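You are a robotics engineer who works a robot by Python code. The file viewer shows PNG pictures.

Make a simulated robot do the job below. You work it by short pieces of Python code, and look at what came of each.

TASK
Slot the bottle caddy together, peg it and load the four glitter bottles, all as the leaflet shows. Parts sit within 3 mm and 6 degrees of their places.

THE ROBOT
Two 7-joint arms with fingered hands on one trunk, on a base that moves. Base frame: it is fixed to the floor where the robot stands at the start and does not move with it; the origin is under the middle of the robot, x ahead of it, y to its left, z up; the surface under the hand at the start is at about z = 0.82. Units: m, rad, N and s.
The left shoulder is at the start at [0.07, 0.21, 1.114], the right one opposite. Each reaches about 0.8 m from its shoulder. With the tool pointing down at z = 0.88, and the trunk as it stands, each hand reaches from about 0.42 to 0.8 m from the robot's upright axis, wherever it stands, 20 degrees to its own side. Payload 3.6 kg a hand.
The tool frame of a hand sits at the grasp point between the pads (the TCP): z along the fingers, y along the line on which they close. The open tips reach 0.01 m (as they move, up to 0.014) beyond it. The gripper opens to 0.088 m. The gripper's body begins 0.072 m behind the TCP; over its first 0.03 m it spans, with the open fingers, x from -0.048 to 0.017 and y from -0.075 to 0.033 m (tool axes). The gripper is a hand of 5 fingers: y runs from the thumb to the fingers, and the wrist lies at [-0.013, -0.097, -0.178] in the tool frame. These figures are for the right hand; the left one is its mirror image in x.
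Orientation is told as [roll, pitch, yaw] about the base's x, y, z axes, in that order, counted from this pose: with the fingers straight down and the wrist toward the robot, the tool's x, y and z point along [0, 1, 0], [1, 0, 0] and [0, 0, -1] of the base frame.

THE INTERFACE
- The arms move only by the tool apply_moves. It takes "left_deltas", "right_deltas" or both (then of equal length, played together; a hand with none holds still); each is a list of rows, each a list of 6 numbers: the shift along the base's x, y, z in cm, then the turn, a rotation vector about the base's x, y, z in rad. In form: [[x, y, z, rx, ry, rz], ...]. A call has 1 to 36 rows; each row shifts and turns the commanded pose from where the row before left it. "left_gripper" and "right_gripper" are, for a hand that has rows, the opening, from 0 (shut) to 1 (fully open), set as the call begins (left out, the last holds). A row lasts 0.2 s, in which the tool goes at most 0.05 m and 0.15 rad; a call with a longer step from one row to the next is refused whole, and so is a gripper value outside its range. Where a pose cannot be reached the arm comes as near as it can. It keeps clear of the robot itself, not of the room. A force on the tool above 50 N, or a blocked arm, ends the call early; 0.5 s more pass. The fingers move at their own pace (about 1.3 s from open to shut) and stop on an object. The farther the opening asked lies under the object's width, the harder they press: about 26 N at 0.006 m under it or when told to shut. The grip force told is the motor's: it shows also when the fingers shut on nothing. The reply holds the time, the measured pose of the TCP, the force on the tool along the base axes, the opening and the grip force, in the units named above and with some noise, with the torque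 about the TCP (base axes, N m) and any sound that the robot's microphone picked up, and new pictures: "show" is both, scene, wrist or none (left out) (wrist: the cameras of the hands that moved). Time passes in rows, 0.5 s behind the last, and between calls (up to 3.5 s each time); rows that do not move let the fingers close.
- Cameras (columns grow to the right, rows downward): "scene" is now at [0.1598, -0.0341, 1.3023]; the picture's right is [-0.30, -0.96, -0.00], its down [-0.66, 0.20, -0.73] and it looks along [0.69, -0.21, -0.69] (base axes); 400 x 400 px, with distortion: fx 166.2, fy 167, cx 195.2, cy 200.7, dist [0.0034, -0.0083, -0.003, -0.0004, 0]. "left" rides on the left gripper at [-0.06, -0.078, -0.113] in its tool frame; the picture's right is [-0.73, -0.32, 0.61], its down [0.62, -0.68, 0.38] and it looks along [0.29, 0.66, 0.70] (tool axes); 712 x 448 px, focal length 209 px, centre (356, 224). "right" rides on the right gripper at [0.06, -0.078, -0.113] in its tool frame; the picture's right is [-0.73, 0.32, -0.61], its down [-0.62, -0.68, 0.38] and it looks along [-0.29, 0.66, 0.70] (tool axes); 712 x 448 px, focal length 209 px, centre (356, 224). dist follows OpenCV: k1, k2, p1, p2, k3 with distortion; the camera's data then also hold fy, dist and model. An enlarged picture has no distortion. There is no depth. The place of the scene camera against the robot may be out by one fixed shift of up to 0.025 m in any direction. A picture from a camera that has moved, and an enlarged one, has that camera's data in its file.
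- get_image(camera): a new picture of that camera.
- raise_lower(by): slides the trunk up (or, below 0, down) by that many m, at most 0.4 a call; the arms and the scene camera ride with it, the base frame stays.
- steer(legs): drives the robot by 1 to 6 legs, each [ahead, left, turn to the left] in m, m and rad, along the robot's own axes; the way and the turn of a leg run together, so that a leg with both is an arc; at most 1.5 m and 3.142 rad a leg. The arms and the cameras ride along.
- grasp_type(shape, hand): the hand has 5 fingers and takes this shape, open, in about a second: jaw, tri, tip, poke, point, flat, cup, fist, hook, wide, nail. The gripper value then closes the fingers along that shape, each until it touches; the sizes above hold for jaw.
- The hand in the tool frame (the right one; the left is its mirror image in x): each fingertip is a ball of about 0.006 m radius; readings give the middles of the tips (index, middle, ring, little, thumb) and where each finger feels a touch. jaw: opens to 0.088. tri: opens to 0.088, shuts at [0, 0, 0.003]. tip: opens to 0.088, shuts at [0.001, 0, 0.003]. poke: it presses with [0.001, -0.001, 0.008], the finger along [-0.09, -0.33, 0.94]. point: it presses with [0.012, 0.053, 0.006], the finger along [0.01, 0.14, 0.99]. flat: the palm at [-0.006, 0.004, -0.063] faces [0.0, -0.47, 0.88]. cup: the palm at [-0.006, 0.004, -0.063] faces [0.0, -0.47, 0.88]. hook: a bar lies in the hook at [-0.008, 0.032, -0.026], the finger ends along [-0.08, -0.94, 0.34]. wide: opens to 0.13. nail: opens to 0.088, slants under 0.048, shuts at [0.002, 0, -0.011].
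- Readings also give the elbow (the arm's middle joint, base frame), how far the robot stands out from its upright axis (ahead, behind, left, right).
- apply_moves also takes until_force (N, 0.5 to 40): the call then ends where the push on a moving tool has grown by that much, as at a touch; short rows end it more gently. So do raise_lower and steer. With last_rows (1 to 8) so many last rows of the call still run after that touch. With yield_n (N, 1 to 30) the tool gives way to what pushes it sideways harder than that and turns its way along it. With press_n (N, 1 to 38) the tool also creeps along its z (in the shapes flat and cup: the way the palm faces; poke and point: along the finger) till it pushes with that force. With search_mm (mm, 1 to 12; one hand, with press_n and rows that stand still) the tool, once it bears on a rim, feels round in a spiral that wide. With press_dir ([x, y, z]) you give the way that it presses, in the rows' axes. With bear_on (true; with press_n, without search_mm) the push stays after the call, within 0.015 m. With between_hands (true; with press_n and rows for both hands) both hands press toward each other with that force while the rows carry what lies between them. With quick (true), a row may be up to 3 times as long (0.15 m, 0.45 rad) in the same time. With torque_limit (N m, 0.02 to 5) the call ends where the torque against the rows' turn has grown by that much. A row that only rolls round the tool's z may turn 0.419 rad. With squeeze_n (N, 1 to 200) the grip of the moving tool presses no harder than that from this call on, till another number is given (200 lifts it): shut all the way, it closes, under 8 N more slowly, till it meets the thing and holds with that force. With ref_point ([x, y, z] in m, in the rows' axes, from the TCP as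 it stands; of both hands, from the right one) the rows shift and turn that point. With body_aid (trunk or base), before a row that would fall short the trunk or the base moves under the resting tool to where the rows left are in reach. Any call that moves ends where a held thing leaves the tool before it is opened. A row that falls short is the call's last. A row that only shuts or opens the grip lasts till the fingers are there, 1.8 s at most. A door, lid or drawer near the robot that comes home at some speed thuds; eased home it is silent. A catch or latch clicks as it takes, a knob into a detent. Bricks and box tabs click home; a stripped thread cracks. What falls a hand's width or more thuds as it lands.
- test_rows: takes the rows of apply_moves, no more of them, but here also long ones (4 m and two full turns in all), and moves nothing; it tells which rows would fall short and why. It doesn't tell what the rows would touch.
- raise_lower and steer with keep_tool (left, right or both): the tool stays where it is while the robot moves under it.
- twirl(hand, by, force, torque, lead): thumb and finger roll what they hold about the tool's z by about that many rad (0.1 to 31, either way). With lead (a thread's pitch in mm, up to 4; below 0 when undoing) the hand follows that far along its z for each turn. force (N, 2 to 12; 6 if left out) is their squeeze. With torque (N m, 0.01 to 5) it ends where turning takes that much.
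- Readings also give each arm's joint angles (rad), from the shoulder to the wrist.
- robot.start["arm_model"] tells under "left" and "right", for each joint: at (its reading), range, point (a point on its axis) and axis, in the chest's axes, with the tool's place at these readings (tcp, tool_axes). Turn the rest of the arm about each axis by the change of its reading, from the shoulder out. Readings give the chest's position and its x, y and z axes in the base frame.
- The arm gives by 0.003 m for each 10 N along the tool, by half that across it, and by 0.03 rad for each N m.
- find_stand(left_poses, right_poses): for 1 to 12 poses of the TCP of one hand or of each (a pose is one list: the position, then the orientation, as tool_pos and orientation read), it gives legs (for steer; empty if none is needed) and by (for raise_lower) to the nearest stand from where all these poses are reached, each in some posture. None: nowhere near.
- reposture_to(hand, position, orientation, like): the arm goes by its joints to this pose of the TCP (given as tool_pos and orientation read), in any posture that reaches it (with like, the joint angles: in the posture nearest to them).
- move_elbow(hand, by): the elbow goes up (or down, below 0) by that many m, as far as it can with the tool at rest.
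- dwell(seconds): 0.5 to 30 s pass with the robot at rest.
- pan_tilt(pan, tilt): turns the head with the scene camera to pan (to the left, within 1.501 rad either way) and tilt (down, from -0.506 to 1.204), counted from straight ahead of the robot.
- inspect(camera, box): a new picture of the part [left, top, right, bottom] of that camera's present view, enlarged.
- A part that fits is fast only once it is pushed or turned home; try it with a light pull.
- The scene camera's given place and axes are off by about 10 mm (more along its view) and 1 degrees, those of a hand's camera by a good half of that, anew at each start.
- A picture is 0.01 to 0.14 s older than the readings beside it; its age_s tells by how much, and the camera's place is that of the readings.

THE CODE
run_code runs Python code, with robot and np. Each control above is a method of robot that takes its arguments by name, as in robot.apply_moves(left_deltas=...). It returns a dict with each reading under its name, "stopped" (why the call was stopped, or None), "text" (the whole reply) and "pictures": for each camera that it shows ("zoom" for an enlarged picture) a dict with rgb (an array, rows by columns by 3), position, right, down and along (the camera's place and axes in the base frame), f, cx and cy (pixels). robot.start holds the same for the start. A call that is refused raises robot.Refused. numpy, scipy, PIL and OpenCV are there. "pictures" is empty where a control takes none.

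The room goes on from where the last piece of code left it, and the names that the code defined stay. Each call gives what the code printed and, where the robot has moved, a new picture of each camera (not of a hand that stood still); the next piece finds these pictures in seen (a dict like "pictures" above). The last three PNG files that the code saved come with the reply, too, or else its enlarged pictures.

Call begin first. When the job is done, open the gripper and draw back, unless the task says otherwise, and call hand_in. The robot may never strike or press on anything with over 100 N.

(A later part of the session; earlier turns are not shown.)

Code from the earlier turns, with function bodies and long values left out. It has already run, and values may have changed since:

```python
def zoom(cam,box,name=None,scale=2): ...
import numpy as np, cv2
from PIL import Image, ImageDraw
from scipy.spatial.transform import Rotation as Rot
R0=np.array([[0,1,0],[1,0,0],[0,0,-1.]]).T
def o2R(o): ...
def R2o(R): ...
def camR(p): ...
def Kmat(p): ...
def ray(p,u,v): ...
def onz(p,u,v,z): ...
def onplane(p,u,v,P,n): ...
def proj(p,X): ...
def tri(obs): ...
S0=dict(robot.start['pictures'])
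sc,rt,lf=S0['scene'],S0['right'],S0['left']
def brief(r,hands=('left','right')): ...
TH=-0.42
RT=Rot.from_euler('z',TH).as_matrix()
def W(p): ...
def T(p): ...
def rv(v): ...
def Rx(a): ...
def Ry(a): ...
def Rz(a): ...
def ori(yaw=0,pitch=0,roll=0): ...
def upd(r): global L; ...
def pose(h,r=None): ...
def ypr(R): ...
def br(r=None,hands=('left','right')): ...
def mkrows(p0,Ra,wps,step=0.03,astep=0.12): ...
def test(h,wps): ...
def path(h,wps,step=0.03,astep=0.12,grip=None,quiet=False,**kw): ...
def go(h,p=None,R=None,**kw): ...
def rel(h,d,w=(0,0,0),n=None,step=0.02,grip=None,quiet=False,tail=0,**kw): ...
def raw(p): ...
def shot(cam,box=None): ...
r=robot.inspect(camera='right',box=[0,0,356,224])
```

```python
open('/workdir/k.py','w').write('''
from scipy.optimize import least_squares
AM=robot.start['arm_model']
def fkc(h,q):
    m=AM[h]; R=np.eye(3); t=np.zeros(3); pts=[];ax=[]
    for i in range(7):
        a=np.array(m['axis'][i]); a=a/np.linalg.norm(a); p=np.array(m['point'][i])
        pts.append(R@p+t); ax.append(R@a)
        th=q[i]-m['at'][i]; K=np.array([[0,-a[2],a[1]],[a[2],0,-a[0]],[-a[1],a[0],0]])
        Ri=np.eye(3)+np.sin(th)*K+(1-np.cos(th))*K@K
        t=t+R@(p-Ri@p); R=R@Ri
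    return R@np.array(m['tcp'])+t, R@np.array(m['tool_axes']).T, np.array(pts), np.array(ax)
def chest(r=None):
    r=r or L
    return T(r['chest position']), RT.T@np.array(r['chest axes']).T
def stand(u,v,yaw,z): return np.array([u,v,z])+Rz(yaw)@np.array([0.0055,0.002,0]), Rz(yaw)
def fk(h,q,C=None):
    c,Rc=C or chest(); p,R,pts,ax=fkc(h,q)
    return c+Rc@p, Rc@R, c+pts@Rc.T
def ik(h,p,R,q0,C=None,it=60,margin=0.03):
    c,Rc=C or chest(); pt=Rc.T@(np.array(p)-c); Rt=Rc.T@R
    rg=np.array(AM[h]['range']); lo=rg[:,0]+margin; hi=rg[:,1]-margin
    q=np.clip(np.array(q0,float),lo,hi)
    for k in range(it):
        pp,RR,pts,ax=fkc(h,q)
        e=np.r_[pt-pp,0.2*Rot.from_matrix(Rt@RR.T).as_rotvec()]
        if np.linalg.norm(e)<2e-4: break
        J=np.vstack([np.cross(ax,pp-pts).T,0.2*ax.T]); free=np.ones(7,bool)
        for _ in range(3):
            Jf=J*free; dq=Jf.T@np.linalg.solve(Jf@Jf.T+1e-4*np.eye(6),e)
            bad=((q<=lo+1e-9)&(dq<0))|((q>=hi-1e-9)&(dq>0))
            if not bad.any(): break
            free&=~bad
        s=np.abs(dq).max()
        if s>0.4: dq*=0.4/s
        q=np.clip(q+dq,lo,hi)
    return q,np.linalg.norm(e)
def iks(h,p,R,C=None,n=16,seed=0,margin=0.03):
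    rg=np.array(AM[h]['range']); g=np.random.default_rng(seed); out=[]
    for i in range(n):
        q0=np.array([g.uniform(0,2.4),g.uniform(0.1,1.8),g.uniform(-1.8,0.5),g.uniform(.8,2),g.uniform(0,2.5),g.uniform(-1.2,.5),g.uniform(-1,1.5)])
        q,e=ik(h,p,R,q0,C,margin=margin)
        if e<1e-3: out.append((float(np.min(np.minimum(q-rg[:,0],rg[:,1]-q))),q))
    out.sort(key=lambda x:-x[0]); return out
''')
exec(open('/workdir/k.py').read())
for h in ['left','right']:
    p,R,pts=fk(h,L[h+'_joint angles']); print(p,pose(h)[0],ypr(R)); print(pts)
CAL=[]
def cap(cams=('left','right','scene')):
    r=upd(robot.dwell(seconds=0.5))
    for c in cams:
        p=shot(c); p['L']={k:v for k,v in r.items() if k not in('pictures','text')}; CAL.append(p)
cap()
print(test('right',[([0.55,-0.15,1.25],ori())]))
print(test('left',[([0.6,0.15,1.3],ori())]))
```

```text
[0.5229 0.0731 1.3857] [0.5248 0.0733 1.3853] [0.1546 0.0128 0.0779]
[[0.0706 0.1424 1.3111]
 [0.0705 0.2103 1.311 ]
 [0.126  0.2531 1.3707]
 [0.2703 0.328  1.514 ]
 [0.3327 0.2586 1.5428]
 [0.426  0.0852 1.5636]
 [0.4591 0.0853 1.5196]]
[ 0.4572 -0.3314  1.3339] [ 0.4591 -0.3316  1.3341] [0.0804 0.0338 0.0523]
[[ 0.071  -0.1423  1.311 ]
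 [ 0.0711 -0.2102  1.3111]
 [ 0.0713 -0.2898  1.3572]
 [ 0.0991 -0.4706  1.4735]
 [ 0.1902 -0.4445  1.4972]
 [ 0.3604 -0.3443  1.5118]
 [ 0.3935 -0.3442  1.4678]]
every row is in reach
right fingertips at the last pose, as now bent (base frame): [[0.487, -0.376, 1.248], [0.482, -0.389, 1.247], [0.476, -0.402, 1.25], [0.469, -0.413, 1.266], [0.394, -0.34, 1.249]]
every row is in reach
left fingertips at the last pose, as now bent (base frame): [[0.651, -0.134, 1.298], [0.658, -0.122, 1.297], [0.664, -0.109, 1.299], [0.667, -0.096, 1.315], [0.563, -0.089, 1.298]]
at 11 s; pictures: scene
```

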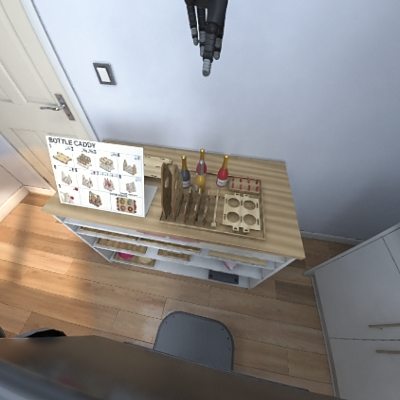

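```python
go('left',[0.58,0.35,1.38],ori()); 
go('right',[0.55,-0.18,1.25],ori()); cap()
go('right',[0.68,-0.05,1.25],ori(20)); cap()
```

```text
t=14.8 stop=None baseT=(-0.002,0.000,0.1) chest_z=1.3108
 left: p=[0.5802 0.3485 1.3802] ypr=[0.2 0.1 0.2] F=[ 0.6 -0.4 -0.1] M=[ 0.01 -0.01  0.  ] gap=0.0875 gf=0.1 el=[0.215 0.437 1.463] q=[ 2.44  0.9  -2.11  1.35  1.79 -1.26  0.38]
t=17.5 stop=None baseT=(-0.002,0.000,0.1) chest_z=1.3116
 right: p=[ 0.5508 -0.1807  1.248 ] ypr=[0.2 0.2 0.1] F=[-0.1 -0.3  0.3] M=[ 0.02 -0.    0.  ] gap=0.0873 gf=0.0 el=[ 0.248 -0.397  1.485] q=[-0.7   2.43  0.82  1.9   1.55 -0.95  1.12]
t=19.3 stop=None baseT=(-0.002,0.000,0.1) chest_z=1.3125
 right: p=[ 0.6187 -0.1104  1.2513] ypr=[10.7  0.  -0.2] F=[ 0.5  0.6 -0.9] M=[ 0.01  0.01 -0.01] gap=0.0873 gf=0.1 el=[ 0.321 -0.355  1.418] q=[-1.14  2.56  1.32  1.54  1.45 -1.11  0.84]
  | right hand out of reach, approached as far as the arm can: row 4 (row 4: joint 1, 2 at its end (1 is at the shoulder); short by 0.007 m and 0.017 rad)
at 20 s; pictures: scene, right, left
```

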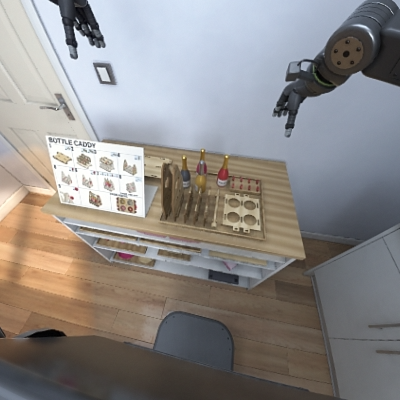

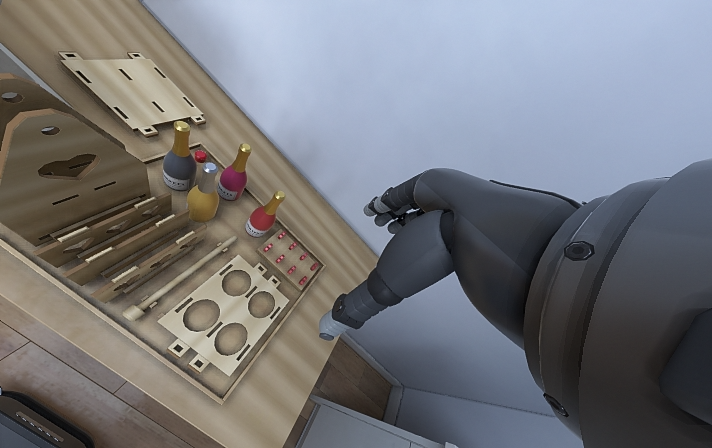

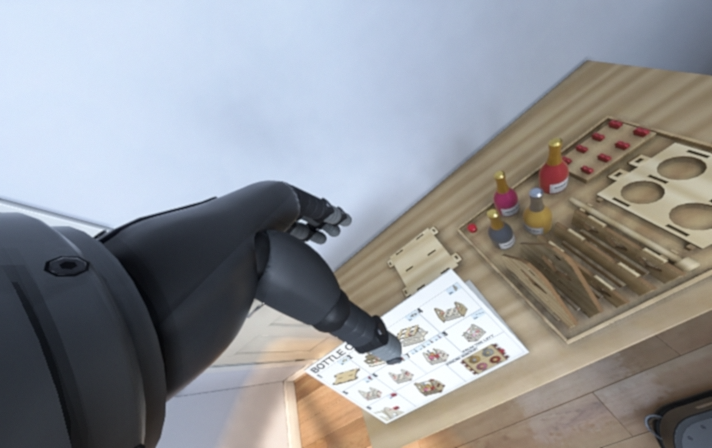

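```python
for p,R in [([0.55,-0.15,1.28],ori()),([0.68,-0.05,1.25],ori(20)),([0.6,-0.0,0.92],ori(90)),([0.6,-0.0,0.92],ori(0)),([0.6,-0.0,0.92],ori(-60))]:
    print(p,ypr(R))
    for m,q in iks('right',p,R,n=30)[:5]: print('  ',round(m,2),q.round(2),fk('right',q)[2][3].round(2))
```

```text
[0.55, -0.15, 1.28] [0. 0. 0.]
   0.35 [ 2.39  0.67 -2.17  1.83  1.58 -1.06  1.12] [ 0.26 -0.38  1.49]
   0.22 [ 2.25  0.73 -1.98  1.83  1.49 -1.19  1.11] [ 0.27 -0.39  1.46]
   0.19 [ 2.21  0.74 -1.92  1.83  1.47 -1.23  1.11] [ 0.27 -0.39  1.45]
   0.12 [ 2.13  0.76 -1.82  1.83  1.42 -1.29  1.1 ] [ 0.28 -0.4   1.43]
   0.12 [ 2.12  0.76 -1.81  1.83  1.42 -1.3   1.1 ] [ 0.28 -0.4   1.43]
[0.68, -0.05, 1.25] [20.  0.  0.]
   0.46 [ 1.97  0.28 -1.93  1.05  1.76 -0.96  0.44] [ 0.35 -0.26  1.42]
   0.45 [ 1.96  0.28 -1.93  1.05  1.76 -0.96  0.44] [ 0.35 -0.26  1.42]
   0.43 [ 1.94  0.28 -1.88  1.05  1.71 -0.98  0.45] [ 0.36 -0.27  1.41]
   0.38 [ 1.89  0.3  -1.78  1.05  1.62 -1.03  0.45] [ 0.36 -0.27  1.4 ]
   0.32 [ 1.83  0.3  -1.66  1.05  1.52 -1.09  0.45] [ 0.36 -0.27  1.39]
[0.6, -0.0, 0.92] [90.  0.  0.]
   0.43 [ 1.23  0.06 -1.69  0.52  2.21 -0.99 -1.41] [ 0.36 -0.2   1.2 ]
   0.42 [ 1.33  0.02 -2.14  0.52 -0.42  0.91  1.61] [ 0.37 -0.19  1.22]
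   0.42 [ 1.21  0.06 -1.64  0.52 -0.99  1.    1.74] [ 0.36 -0.2   1.2 ]
   0.41 [ 1.21  0.07 -1.61  0.52  2.12 -1.   -1.4 ] [ 0.36 -0.2   1.2 ]
   0.38 [ 1.17  0.07 -1.5   0.52  2.   -1.03 -1.38] [ 0.36 -0.2   1.2 ]
[0.6, -0.0, 0.92] [0. 0. 0.]
   0.5 [ 1.38  0.16 -2.02  1.24  0.77 -0.91  1.57] [ 0.37 -0.23  1.24]
   0.44 [ 1.44  0.13 -2.12  1.24  0.83 -0.86  1.64] [ 0.37 -0.22  1.26]
   0.39 [ 1.22  0.21 -1.76  1.24  0.63 -1.02  1.42] [ 0.36 -0.24  1.2 ]
   0.33 [ 1.11  0.22 -1.56  1.24  0.53 -1.09  1.3 ] [ 0.34 -0.25  1.18]
   0.33 [ 1.11  0.22 -1.56  1.24  0.53 -1.09  1.3 ] [ 0.34 -0.25  1.18]
[0.6, -0.0, 0.92] [-60.   0.   0.]
   0.09 [ 1.36 -0.31 -2.31  0.58  1.43 -1.32  2.12] [ 0.35 -0.09  1.23]
   0.08 [ 1.37 -0.32 -2.38  0.58  1.5  -1.3   2.13] [ 0.35 -0.09  1.24]
   0.07 [ 1.34 -0.29 -2.25  0.58  1.36 -1.34  2.12] [ 0.35 -0.1   1.23]
   0.07 [ 1.34 -0.29 -2.24  0.58  1.35 -1.34  2.12] [ 0.35 -0.1   1.23]
   0.07 [ 1.34 -0.29 -2.24  0.58  1.35 -1.34  2.12] [ 0.35 -0.1   1.23]
at 20 s; pictures: none, as the robot has not moved
```

```python
def repos(h,p,R,like=None):
    kw={} if like is None else dict(like=[float(x) for x in like])
    r=upd(robot.reposture_to(hand=h,position=[float(x) for x in W(p)],orientation=[float(x) for x in R2o(RT@R)],**kw)); br(r,h); return r
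go('right',[0.52,-0.25,1.33],ori())
q=iks('right',[0.55,-0.2,1.33],ori(),n=30)[0][1]; print(q)
repos('right',[0.55,-0.2,1.33],ori(),q)
```

```text
t=22.5 stop=None baseT=(-0.002,0.000,0.1) chest_z=1.3102
 right: p=[ 0.5206 -0.2509  1.3309] ypr=[ 0.1 -0.   0.3] F=[-0.3  0.9 -0.4] M=[-0.   -0.02 -0.01] gap=0.0873 gf=0.0 el=[ 0.195 -0.448  1.463] q=[-0.6   2.18  0.98  1.86  1.67 -1.21  0.83]
[ 2.4911  0.7543 -2.1812  1.7436  1.7104 -1.1289  0.8983]
t=27.1 stop=None baseT=(-0.002,0.000,0.1) chest_z=1.312
 right: p=[ 0.5493 -0.1999  1.3313] ypr=[-0.1  0.4  0.1] F=[-0.6 -0.6  0.5] M=[ 0.01 -0.01 -0.01] gap=0.0873 gf=0.1 el=[ 0.232 -0.409  1.48 ] q=[ 2.43  0.79 -2.09  1.75  1.67 -1.19  0.91]
at 27 s; pictures: scene, right
```

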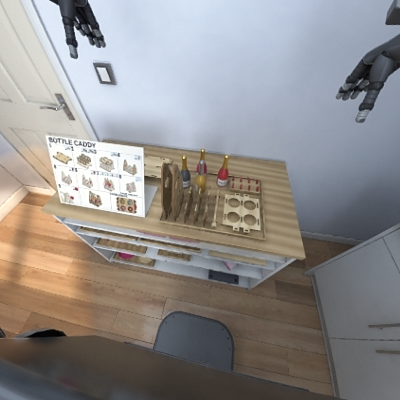

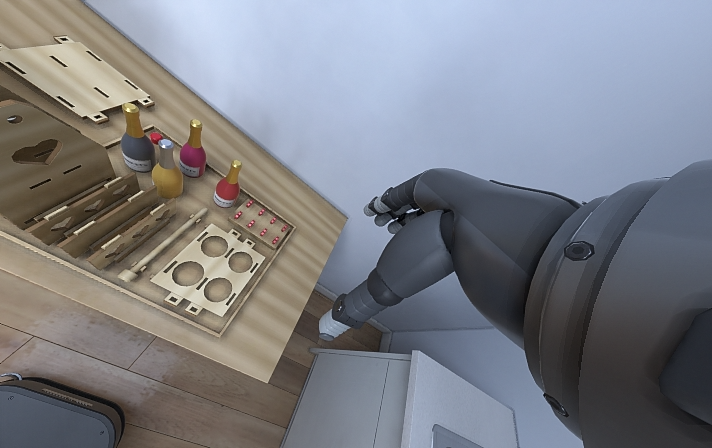

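```python
cap(('right',))
go('right',[0.68,-0.05,1.25],ori(20,10)); cap(('right',))
go('right',[0.68,0.1,1.27],ori(60,15)); cap(('right',))
def ortho(p,z,ur,vr,res=0.001):
    us=np.arange(ur[1],ur[0],-res); vs=np.arange(vr[1],vr[0],-res)
    U,V=np.meshgrid(us,vs,indexing='ij'); X=np.stack([U,V,np.full_like(U,z)],-1).reshape(-1,3)@RT.T
    q=proj(p,X).reshape(len(us),len(vs),2).astype(np.float32)
    return cv2.remap(p['rgb'],q[...,0],q[...,1],cv2.INTER_CUBIC)
def grid(im,ur,vr,res,step=0.05):
    im=Image.fromarray(im); d=ImageDraw.Draw(im)
    for u in np.arange(np.ceil(ur[0]/step)*step,ur[1],step):
        y=(ur[1]-u)/res; d.line([0,y,8,y],fill=(0,255,0)); d.text((10,y-5),f'{u:.2f}',fill=(0,255,0))
        for v in np.arange(np.ceil(vr[0]/step)*step,vr[1],step):
            x=(vr[1]-v)/res; d.line([x-2,y,x+2,y],fill=(0,255,0)); d.line([x,y-2,x,y+2],fill=(0,255,0))
    for v in np.arange(np.ceil(vr[0]/step)*step,vr[1],step):
        x=(vr[1]-v)/res; d.text((x-10,2),f'{v:.2f}',fill=(0,255,0))
    return im
ur=(0.4,1.1);vr=(-0.4,0.9)
grid(ortho(CAL[-1],0.83,ur,vr),ur,vr,0.001).save('a.png')
grid(ortho(CAL[6],0.83,ur,vr),ur,vr,0.001).save('b.png')
grid(ortho(CAL[8],0.83,ur,vr),ur,vr,0.001).save('c.png')
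```

```text
t=30.3 stop=None baseT=(-0.002,0.000,0.1) chest_z=1.3106
 right: p=[ 0.681  -0.049   1.2484] ypr=[20.2  9.6 -0.5] F=[-0.2  0.1 -0.4] M=[-0.    0.01 -0.01] gap=0.0873 gf=0.1 el=[ 0.362 -0.224  1.409] q=[ 1.93  0.14 -1.9   0.76  1.88 -1.18  0.26]
t=31.8 stop=None baseT=(-0.002,0.000,0.1) chest_z=1.3118
 right: p=[ 0.6818 -0.0072  1.2557] ypr=[31.9 11.3 -0.5] F=[-0.2  0.5  0.7] M=[ 0.03 -0.02 -0.01] gap=0.0873 gf=0.0 el=[ 0.358 -0.132  1.385] q=[ 1.83 -0.16 -1.72  0.23  1.88 -1.33 -0.17]
  | right hand out of reach, approached as far as the arm can: row 2 (row 2: the arm is stretched; short by 0.006 m and 0.017 rad)
at 32 s; pictures: scene, right, a.png, b.png, c.png
```

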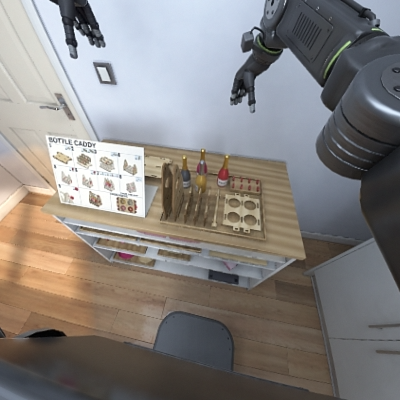

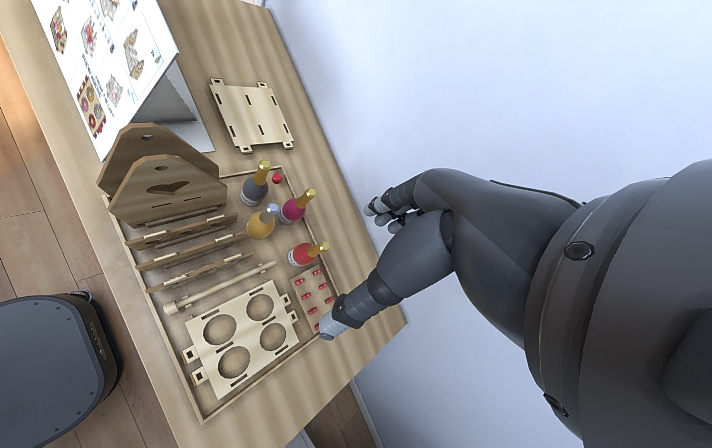

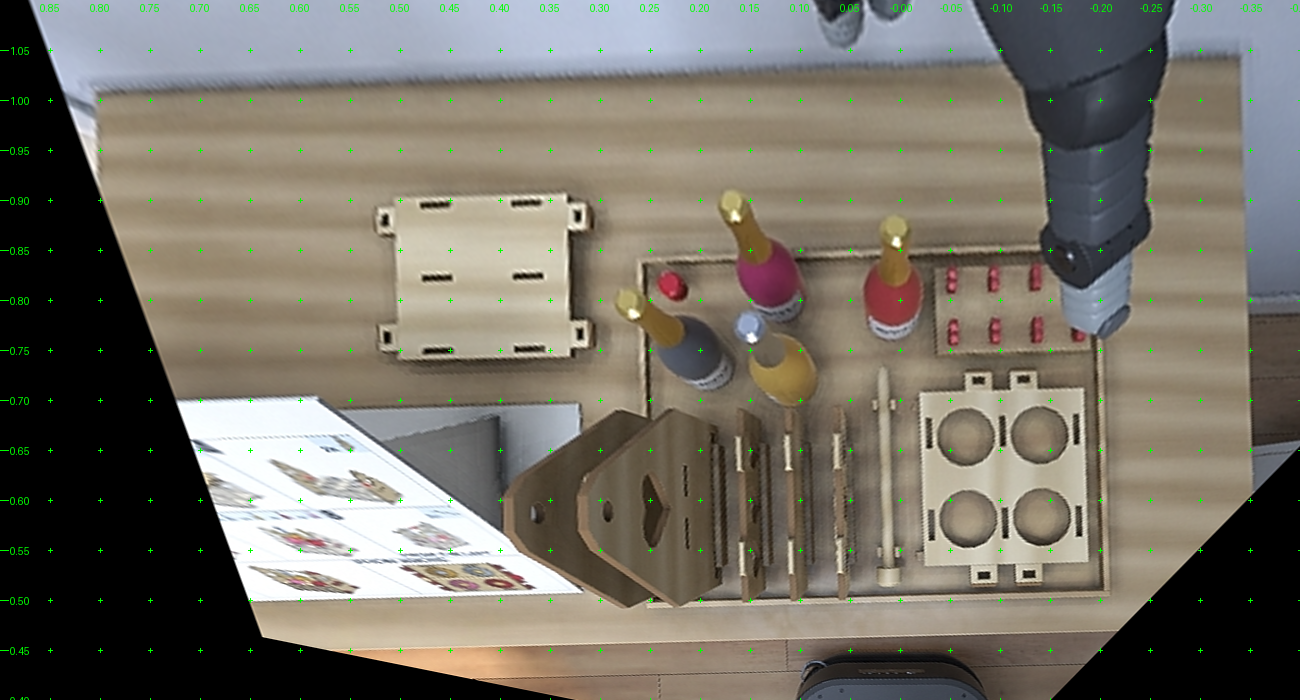

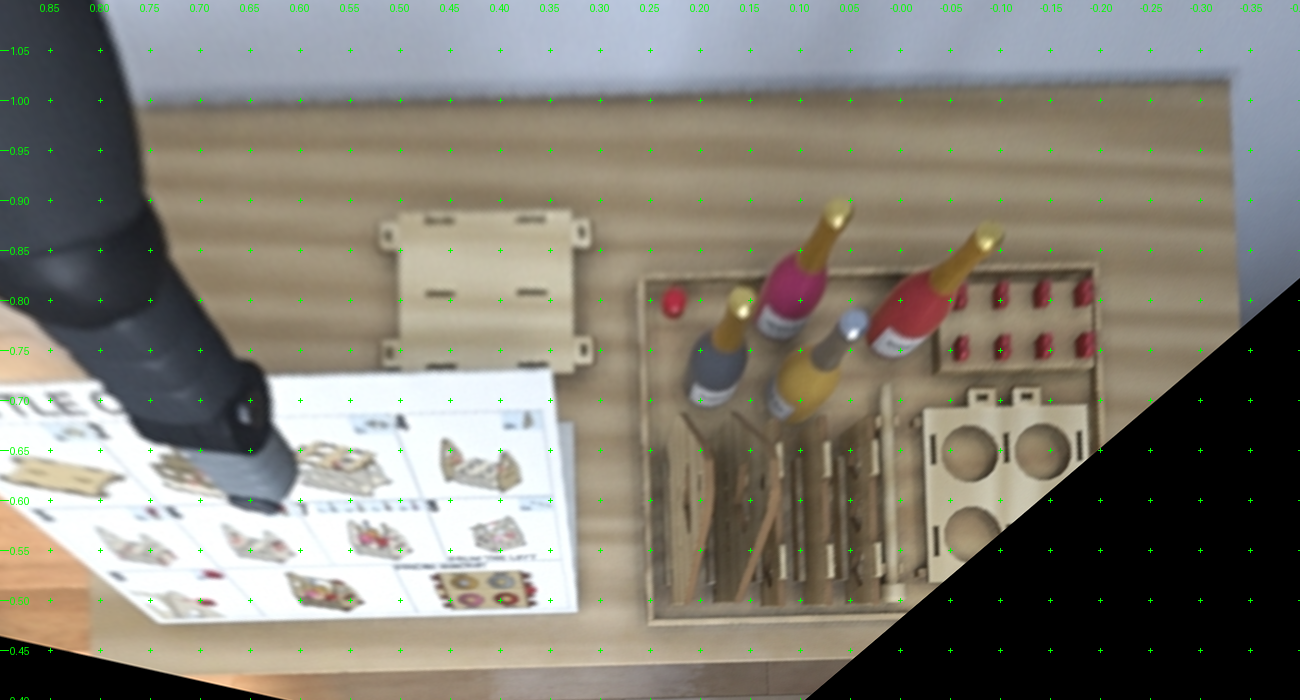

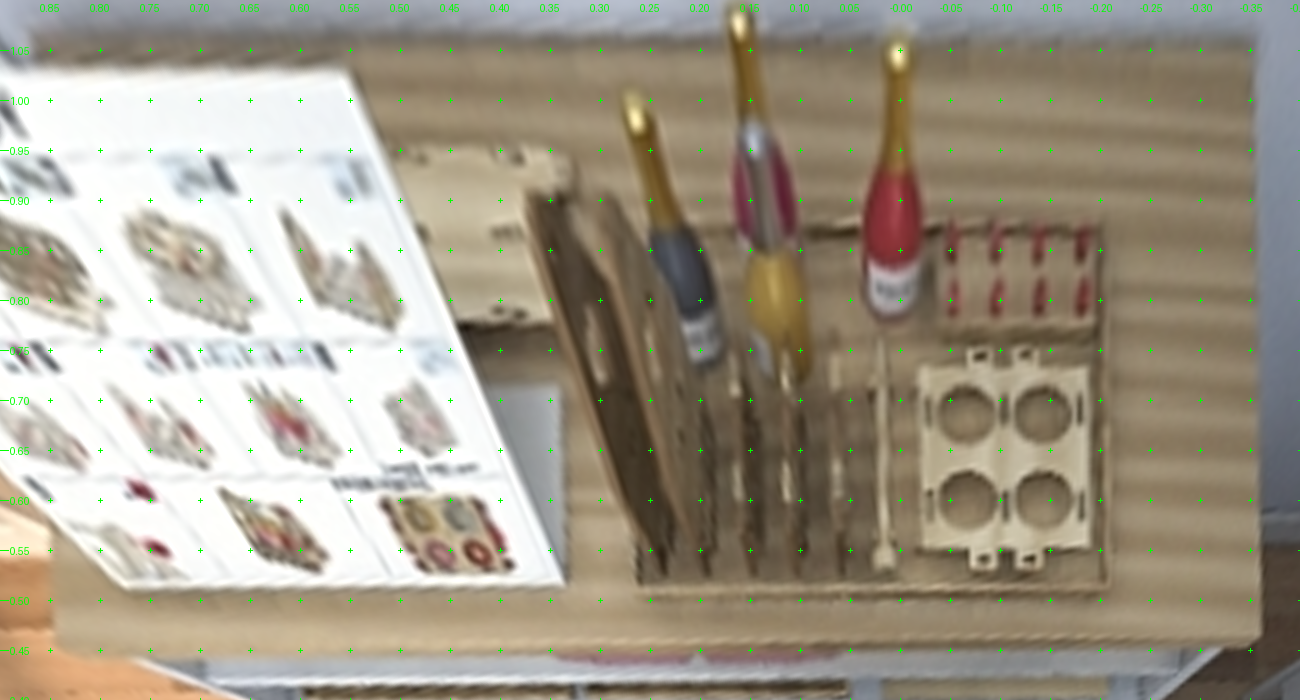

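```python
go('right',[0.55,-0.1,1.3],ori(20,10)); cap(('right',))
r=upd(robot.pan_tilt(pan=0.0,tilt=1.2)); cap(('scene',))
zoom('scene',[100,170,300,370],'a.png')
r=upd(robot.pan_tilt(pan=1.0,tilt=0.8)); cap(('scene',)); Image.fromarray(CAL[-1]['rgb']).resize((800,800),Image.LANCZOS).save('b.png')
r=upd(robot.pan_tilt(pan=-1.0,tilt=0.8)); cap(('scene',)); Image.fromarray(CAL[-1]['rgb']).resize((800,800),Image.LANCZOS).save('c.png')
```

```text
t=34.3 stop=None baseT=(-0.002,0.000,0.1) chest_z=1.31
 right: p=[ 0.5468 -0.1024  1.2972] ypr=[19.9  9.9  0.1] F=[ 0.3 -0.3  0.3] M=[-0.    0.01 -0.01] gap=0.0873 gf=0.0 el=[ 0.293 -0.358  1.462] q=[ 2.2   0.59 -1.88  1.6   1.81 -1.23  0.63]
at 42 s; pictures: scene, right, a.png, b.png, c.png
```

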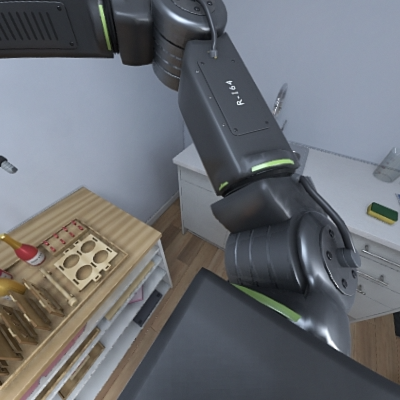

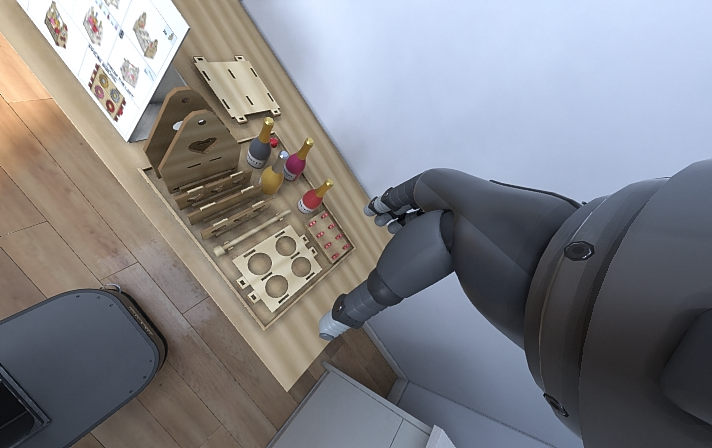

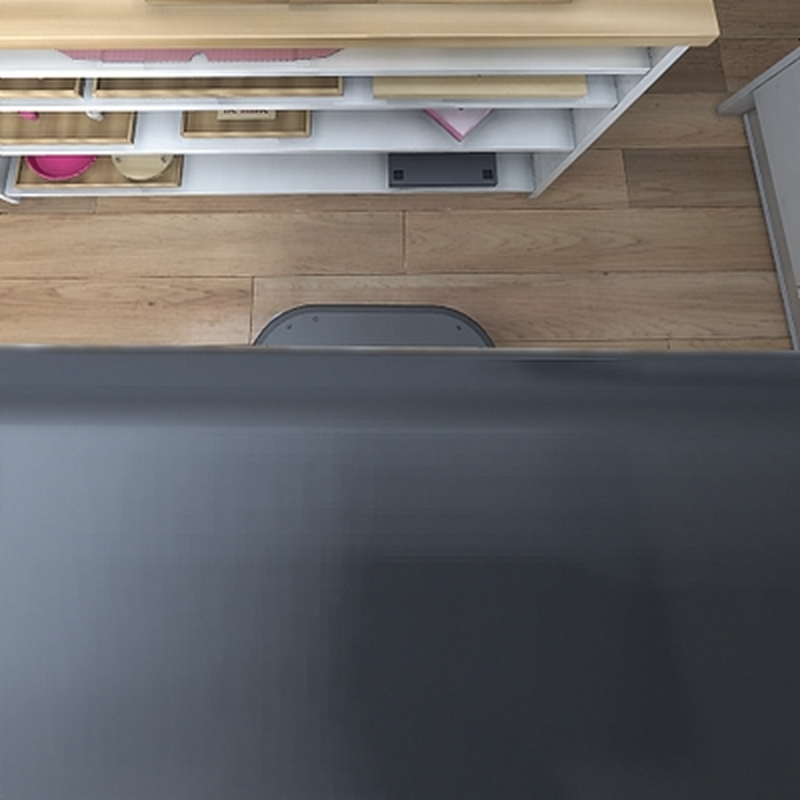

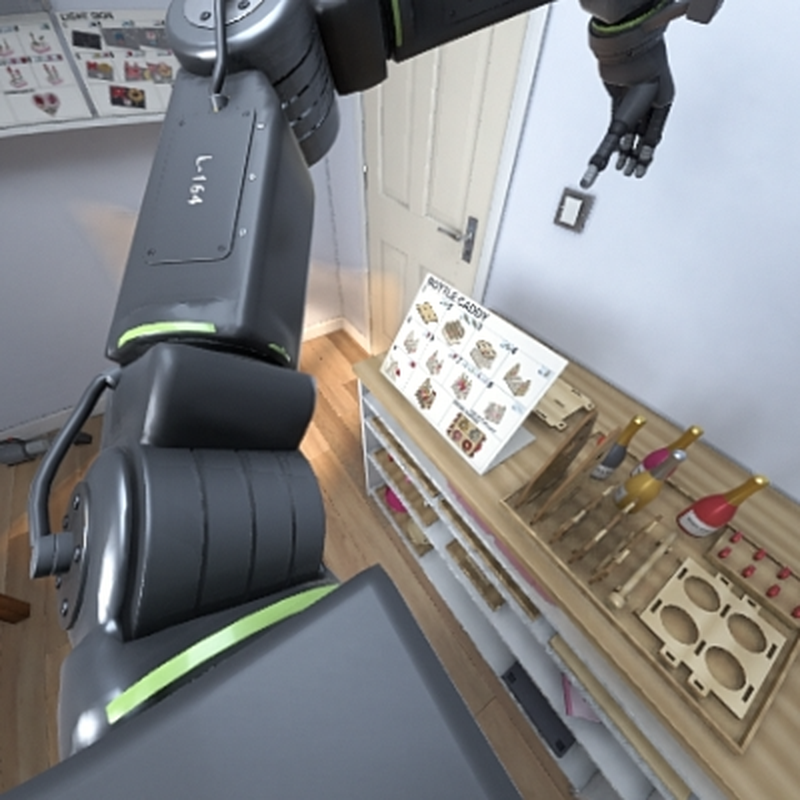

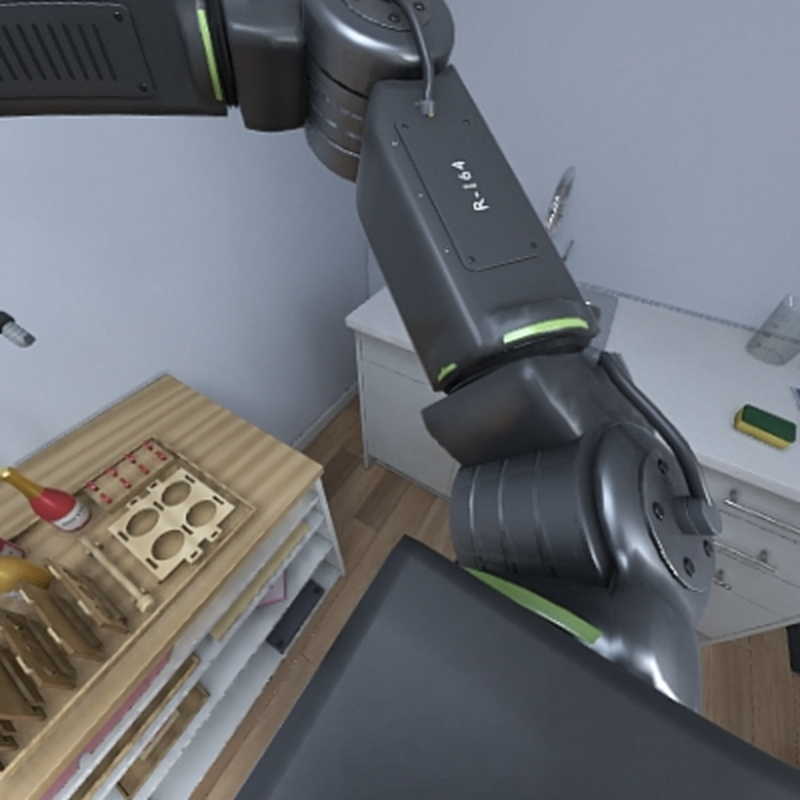

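```python
print([(i,p['cam']) for i,p in enumerate(CAL)])
pr=CAL[-4]; ps=CAL[-3]
for z in [0.0,0.1,0.2,0.3]:
    print(z,T(onz(pr,155,333,z)),T(onz(CAL[-5],112,340,z)),T(onz(ps,195,170+304/4,z)))
print('cab bottom',T(onz(ps,100+533/4,170+198/4,0)),'top edge',T(onz(ps,195,170+40/4,0.82)))
upd(robot.pan_tilt(pan=0.3,tilt=0.8));
```

```text
[(0, 'left'), (1, 'right'), (2, 'scene'), (3, 'left'), (4, 'right'), (5, 'scene'), (6, 'left'), (7, 'right'), (8, 'scene'), (9, 'right'), (10, 'right'), (11, 'right'), (12, 'right'), (13, 'scene'), (14, 'scene'), (15, 'scene')]
0.0 [ 0.2004 -0.0748  0.    ] [ 0.2008 -0.0294  0.    ] [0.272  0.0022 0.    ]
0.1 [ 0.2195 -0.0742  0.1   ] [ 0.2301 -0.0259  0.1   ] [0.2619 0.0021 0.1   ]
0.2 [ 0.2387 -0.0736  0.2   ] [ 0.2593 -0.0224  0.2   ] [0.2518 0.002  0.2   ]
0.3 [ 0.2578 -0.073   0.3   ] [ 0.2885 -0.0189  0.3   ] [0.2417 0.002  0.3   ]
cab bottom [ 0.5037 -0.342   0.    ] top edge [0.4645 0.0024 0.82  ]
at 43 s; pictures: scene
```

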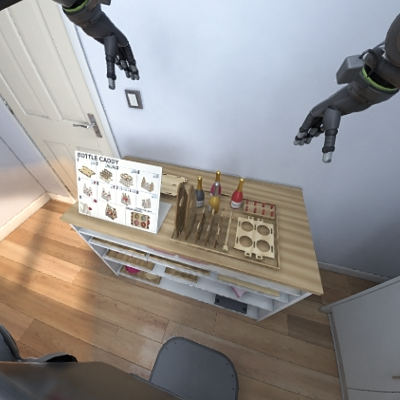

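```python
def drive(u,v,yaw=0,**kw):
    b=L['robot x, y, heading']; bt=T([b[0],b[1],0]); h=b[2]-TH
    d=Rz(-np.degrees(h))@(np.array([u,v,0])-bt); dh=np.radians(yaw)-h
    legs=[]
    if np.linalg.norm(d)>0.002: legs.append([float(d[0]),float(d[1]),0])
    if abs(dh)>0.01: legs.append([0,0,float(dh)])
    r=upd(robot.steer(legs=legs,**kw)); br(r); return r
drive(0.12,0.15)
def capz(cam,targets,z=2.6):
    r=upd(robot.dwell(seconds=0.5)); Lr={k:v for k,v in r.items() if k not in('pictures','text')}
    full=shot(cam); full['L']=Lr; CAL.append(full); out=[]
    for X in targets:
        p=zoomat(cam,X,full)
        if p is not None: p['L']=Lr; CAL.append(p); out.append(p)
    return out
def zoomat(cam,X,full=None,pad=0.08):
    full=full or shot(cam); H,Wd=full['rgb'].shape[:2]
    Xb=np.atleast_2d(X)@RT.T
    if ((Xb-full['position'])@full['along']).min()<0.01: return None
    q=proj(full,Xb); lo=q.min(0);hi=q.max(0); c=(lo+hi)/2
    s=max((hi-lo)[0]/Wd,(hi-lo)[1]/H)*(1+2*pad); s=min(max(s,1/6),1)
    w,h=Wd*s,H*s; x0=np.clip(c[0]-w/2,0,Wd-w); y0=np.clip(c[1]-h/2,0,H-h)
    if c[0]<-10 or c[0]>Wd+10 or c[1]<-10 or c[1]>H+10: return None
    return shot(cam,[x0,y0,x0+w,y0+h])
def boxpts(u0,u1,v0,v1,z0,z1=None): return np.array([[u,v,z] for u in(u0,u1) for v in(v0,v1) for z in (z0,z1 or z0)])
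BP=boxpts(0.73,0.9,0.31,0.52,0.84); TP=boxpts(0.51,0.72,-0.19,-0.02,0.84)
o=capz('right',[BP,TP]); o2=capz('left',[BP,TP])
```

```text
t=45.8 stop=None baseT=(0.122,0.148,-0.1) chest_z=1.3118
 left: p=[0.7025 0.4965 1.3813] ypr=[0.1 0.1 0.1] F=[ 0.6 -0.6  0. ] M=[ 0.02 -0.04  0.02] gap=0.0875 gf=0.1 el=[0.334 0.585 1.465] q=[ 2.46  0.9  -2.13  1.36  1.8  -1.25  0.38]
 right: p=[0.6688 0.045  1.2994] ypr=[20.1  9.9  0.1] F=[ 0.2 -0.1 -0.1] M=[0.   0.02 0.03] gap=0.0873 gf=0.1 el=[ 0.416 -0.212  1.465] q=[ 2.2   0.59 -1.88  1.6   1.81 -1.23  0.63]
at 47 s; pictures: scene, right, left, 078_zoom.png, 079_zoom.png, 082_zoom.png
```

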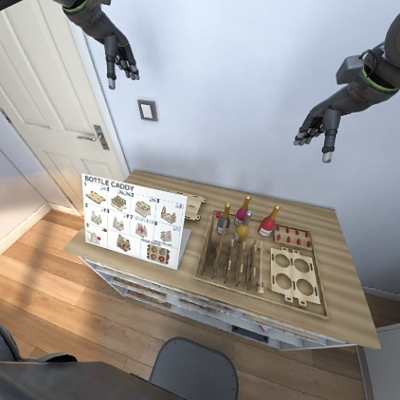

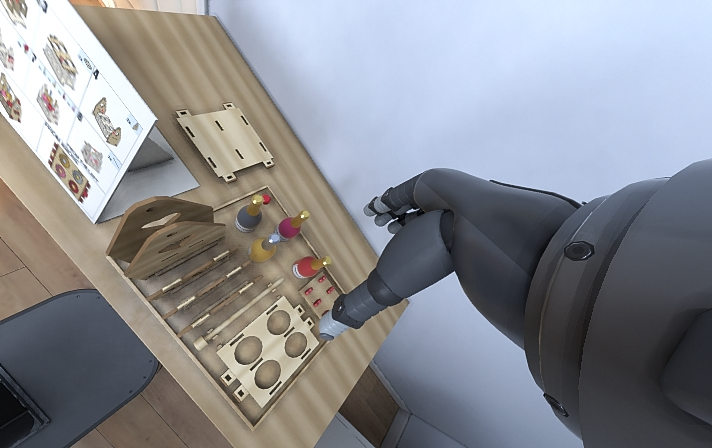

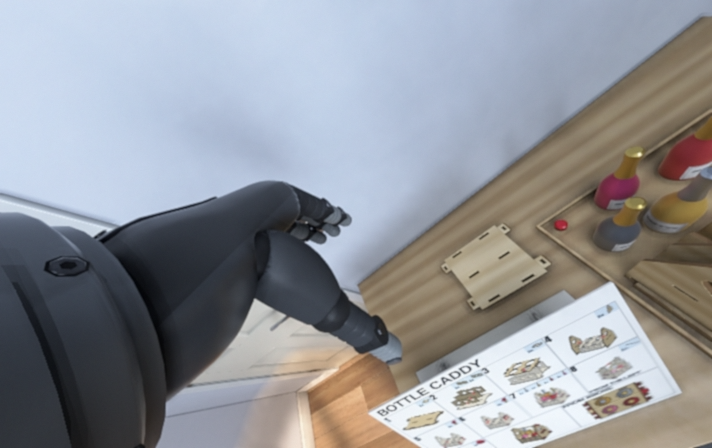

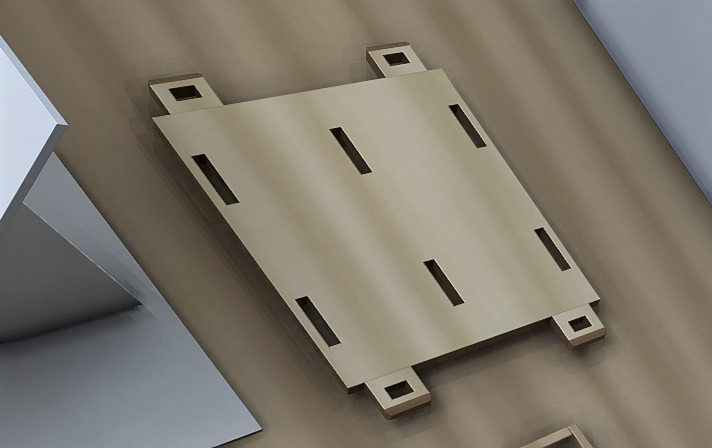

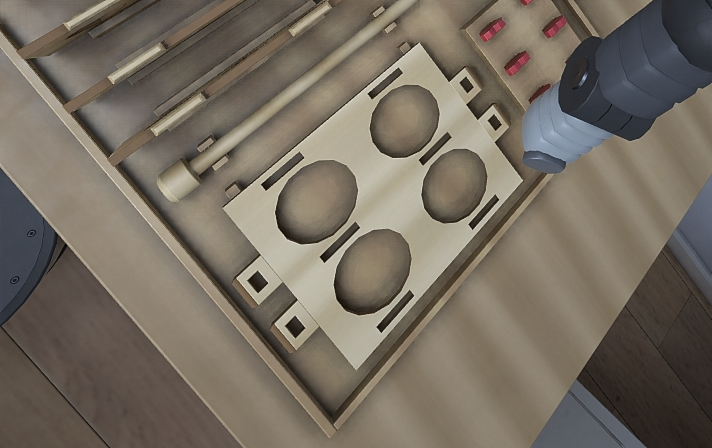

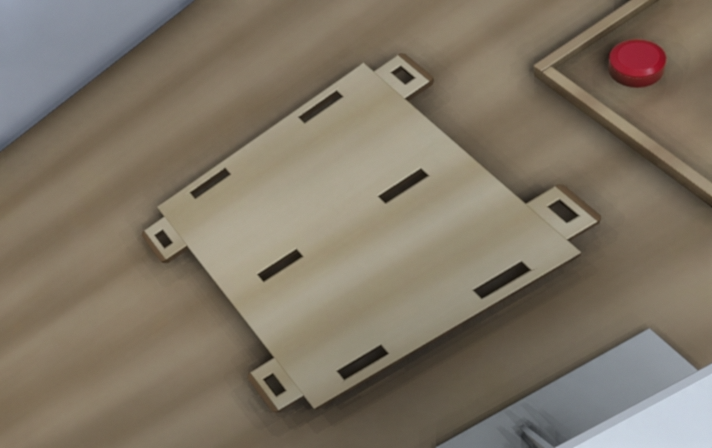

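```python
def sgo(h,p,R,**kw):
    t=test(h,[(p,R)])
    if 'every row is in reach' not in t: print('SKIP',p,t.split('\n')[0]); return None
    return go(h,p,R,**kw)
for p,R in [([0.72,0.12,1.2],ori(50,0)),([0.78,0.12,1.2],ori(0,-15)),([0.62,0.0,1.18],ori(0,15)),([0.62,-0.1,1.18],ori(-15,0,-15)),([0.62,-0.12,1.18],ori(45,0,15)),([0.6,-0.1,1.25],ori(20,10))]:
    if sgo('right',p,R): capz('right',[BP,TP])
for p,R in [([0.74,0.45,1.28],ori(-35,0)),([0.82,0.5,1.28],ori(10,-15)),([0.7,0.33,1.27],ori(-10,10,-15)),([0.68,0.3,1.27],ori(-60,5)),([0.7,0.5,1.35],ori(0,0,15))]:
    if sgo('left',p,R): capz('left',[BP,TP])
print(len(CAL))
```

```text
t=48.4 stop=None baseT=(0.122,0.148,-0.1) chest_z=1.3103
 right: p=[0.7217 0.1186 1.2012] ypr=[50.1 -0.1  0.1] F=[0.1 0.1 0.2] M=[-0.01 -0.    0.  ] gap=0.0873 gf=0.1 el=[ 0.467 -0.182  1.386] q=[ 1.86  0.49 -1.79  1.45  1.79 -0.88  0.07]
t=51.2 stop=None baseT=(0.122,0.148,-0.1) chest_z=1.3117
 right: p=[0.7795 0.1203 1.1994] ypr=[ -0. -15.  -0.] F=[-0.2 -0.2 -0.6] M=[-0.02 -0.01 -0.01] gap=0.0873 gf=0.0 el=[ 0.476 -0.128  1.415] q=[ 1.96  0.3  -2.02  1.51  1.02 -1.    1.49]
t=53.9 stop=None baseT=(0.122,0.148,-0.1) chest_z=1.3123
 right: p=[0.6192 0.0008 1.1788] ypr=[ 0.1 14.8  0.5] F=[ 0.4 -0.7 -0.5] M=[ 0.02 -0.   -0.01] gap=0.0873 gf=0.1 el=[ 0.405 -0.254  1.421] q=[ 2.1   0.76 -2.01  1.95  1.54 -1.21  1.18]
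t=55.8 stop=None baseT=(0.122,0.148,-0.1) chest_z=1.3105
 right: p=[ 0.6194 -0.0992  1.1812] ypr=[-15.2  -0.1 -14.9] F=[0.2 0.4 0.4] M=[-0.03 -0.01 -0.03] gap=0.0873 gf=0.0 el=[ 0.371 -0.273  1.448] q=[ 2.31  0.82 -2.3   2.13  1.21 -1.35  1.45]
t=58.9 stop=None baseT=(0.122,0.148,-0.1) chest_z=1.3117
 right: p=[ 0.6205 -0.1223  1.1793] ypr=[45.  -0.1 15. ] F=[-0.6  0.2  0.2] M=[-0.03  0.01  0.01] gap=0.0873 gf=0.1 el=[ 0.317 -0.34   1.355] q=[ 2.    1.21 -2.    1.72  2.18 -1.   -0.37]
t=61.7 stop=None baseT=(0.122,0.148,-0.1) chest_z=1.3115
 right: p=[ 0.6013 -0.0966  1.25  ] ypr=[19.7  9.9  0.1] F=[-0.3  0.3 -0.6] M=[ 0.01 -0.03  0.01] gap=0.0873 gf=0.0 el=[ 0.321 -0.323  1.413] q=[ 2.34  1.09 -2.07  1.98  1.73 -1.2   0.5 ]
t=64.0 stop=None baseT=(0.122,0.148,-0.1) chest_z=1.3119
 left: p=[0.7399 0.4485 1.2805] ypr=[-35.    0.1  -0.1] F=[-0.3  0.9 -0.5] M=[-0.   -0.04  0.01] gap=0.0875 gf=0.0 el=[0.382 0.578 1.413] q=[ 2.11  0.88 -1.97  1.25  2.08 -1.08 -0.32]
t=66.5 stop=None baseT=(0.122,0.148,-0.1) chest_z=1.3103
 left: p=[0.8212 0.4995 1.2794] ypr=[  9.9 -15.2  -0.4] F=[-0.  -0.7  0.9] M=[ 0.01 -0.01  0.03] gap=0.0875 gf=0.0 el=[0.392 0.566 1.42 ] q=[ 2.13  0.81 -2.13  1.28  1.39 -0.81  0.77]
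t=69.2 stop=None baseT=(0.122,0.148,-0.1) chest_z=1.311
 left: p=[0.6994 0.3311 1.2698] ypr=[-10.1  10.1 -14.8] F=[ 0.6  0.2 -0.6] M=[ 0.01  0.   -0.03] gap=0.0875 gf=0.1 el=[0.396 0.559 1.425] q=[ 2.13  0.79 -1.95  1.53  1.91 -1.1   0.61]
t=72.1 stop=None baseT=(0.122,0.148,-0.1) chest_z=1.3116
 left: p=[0.6782 0.2993 1.2714] ypr=[-60.2   4.8   0.1] F=[ 0.6  0.8 -0.6] M=[-0.01  0.02  0.03] gap=0.0875 gf=0.1 el=[0.414 0.549 1.403] q=[ 1.99  0.76 -1.73  1.51  2.04 -1.18 -0.33]
t=74.9 stop=None baseT=(0.122,0.148,-0.1) chest_z=1.3126
 left: p=[0.7008 0.5009 1.3495] ypr=[ 0.1 -0.1 15.1] F=[-0.3 -0.5  0.4] M=[0.03 0.03 0.01] gap=0.0875 gf=0.1 el=[0.346 0.586 1.453] q=[ 2.39  0.92 -2.07  1.52  1.51 -1.32  0.45]
48
at 75 s; pictures: scene, right, left, 137_zoom.png, 138_zoom.png, 143_zoom.png
```

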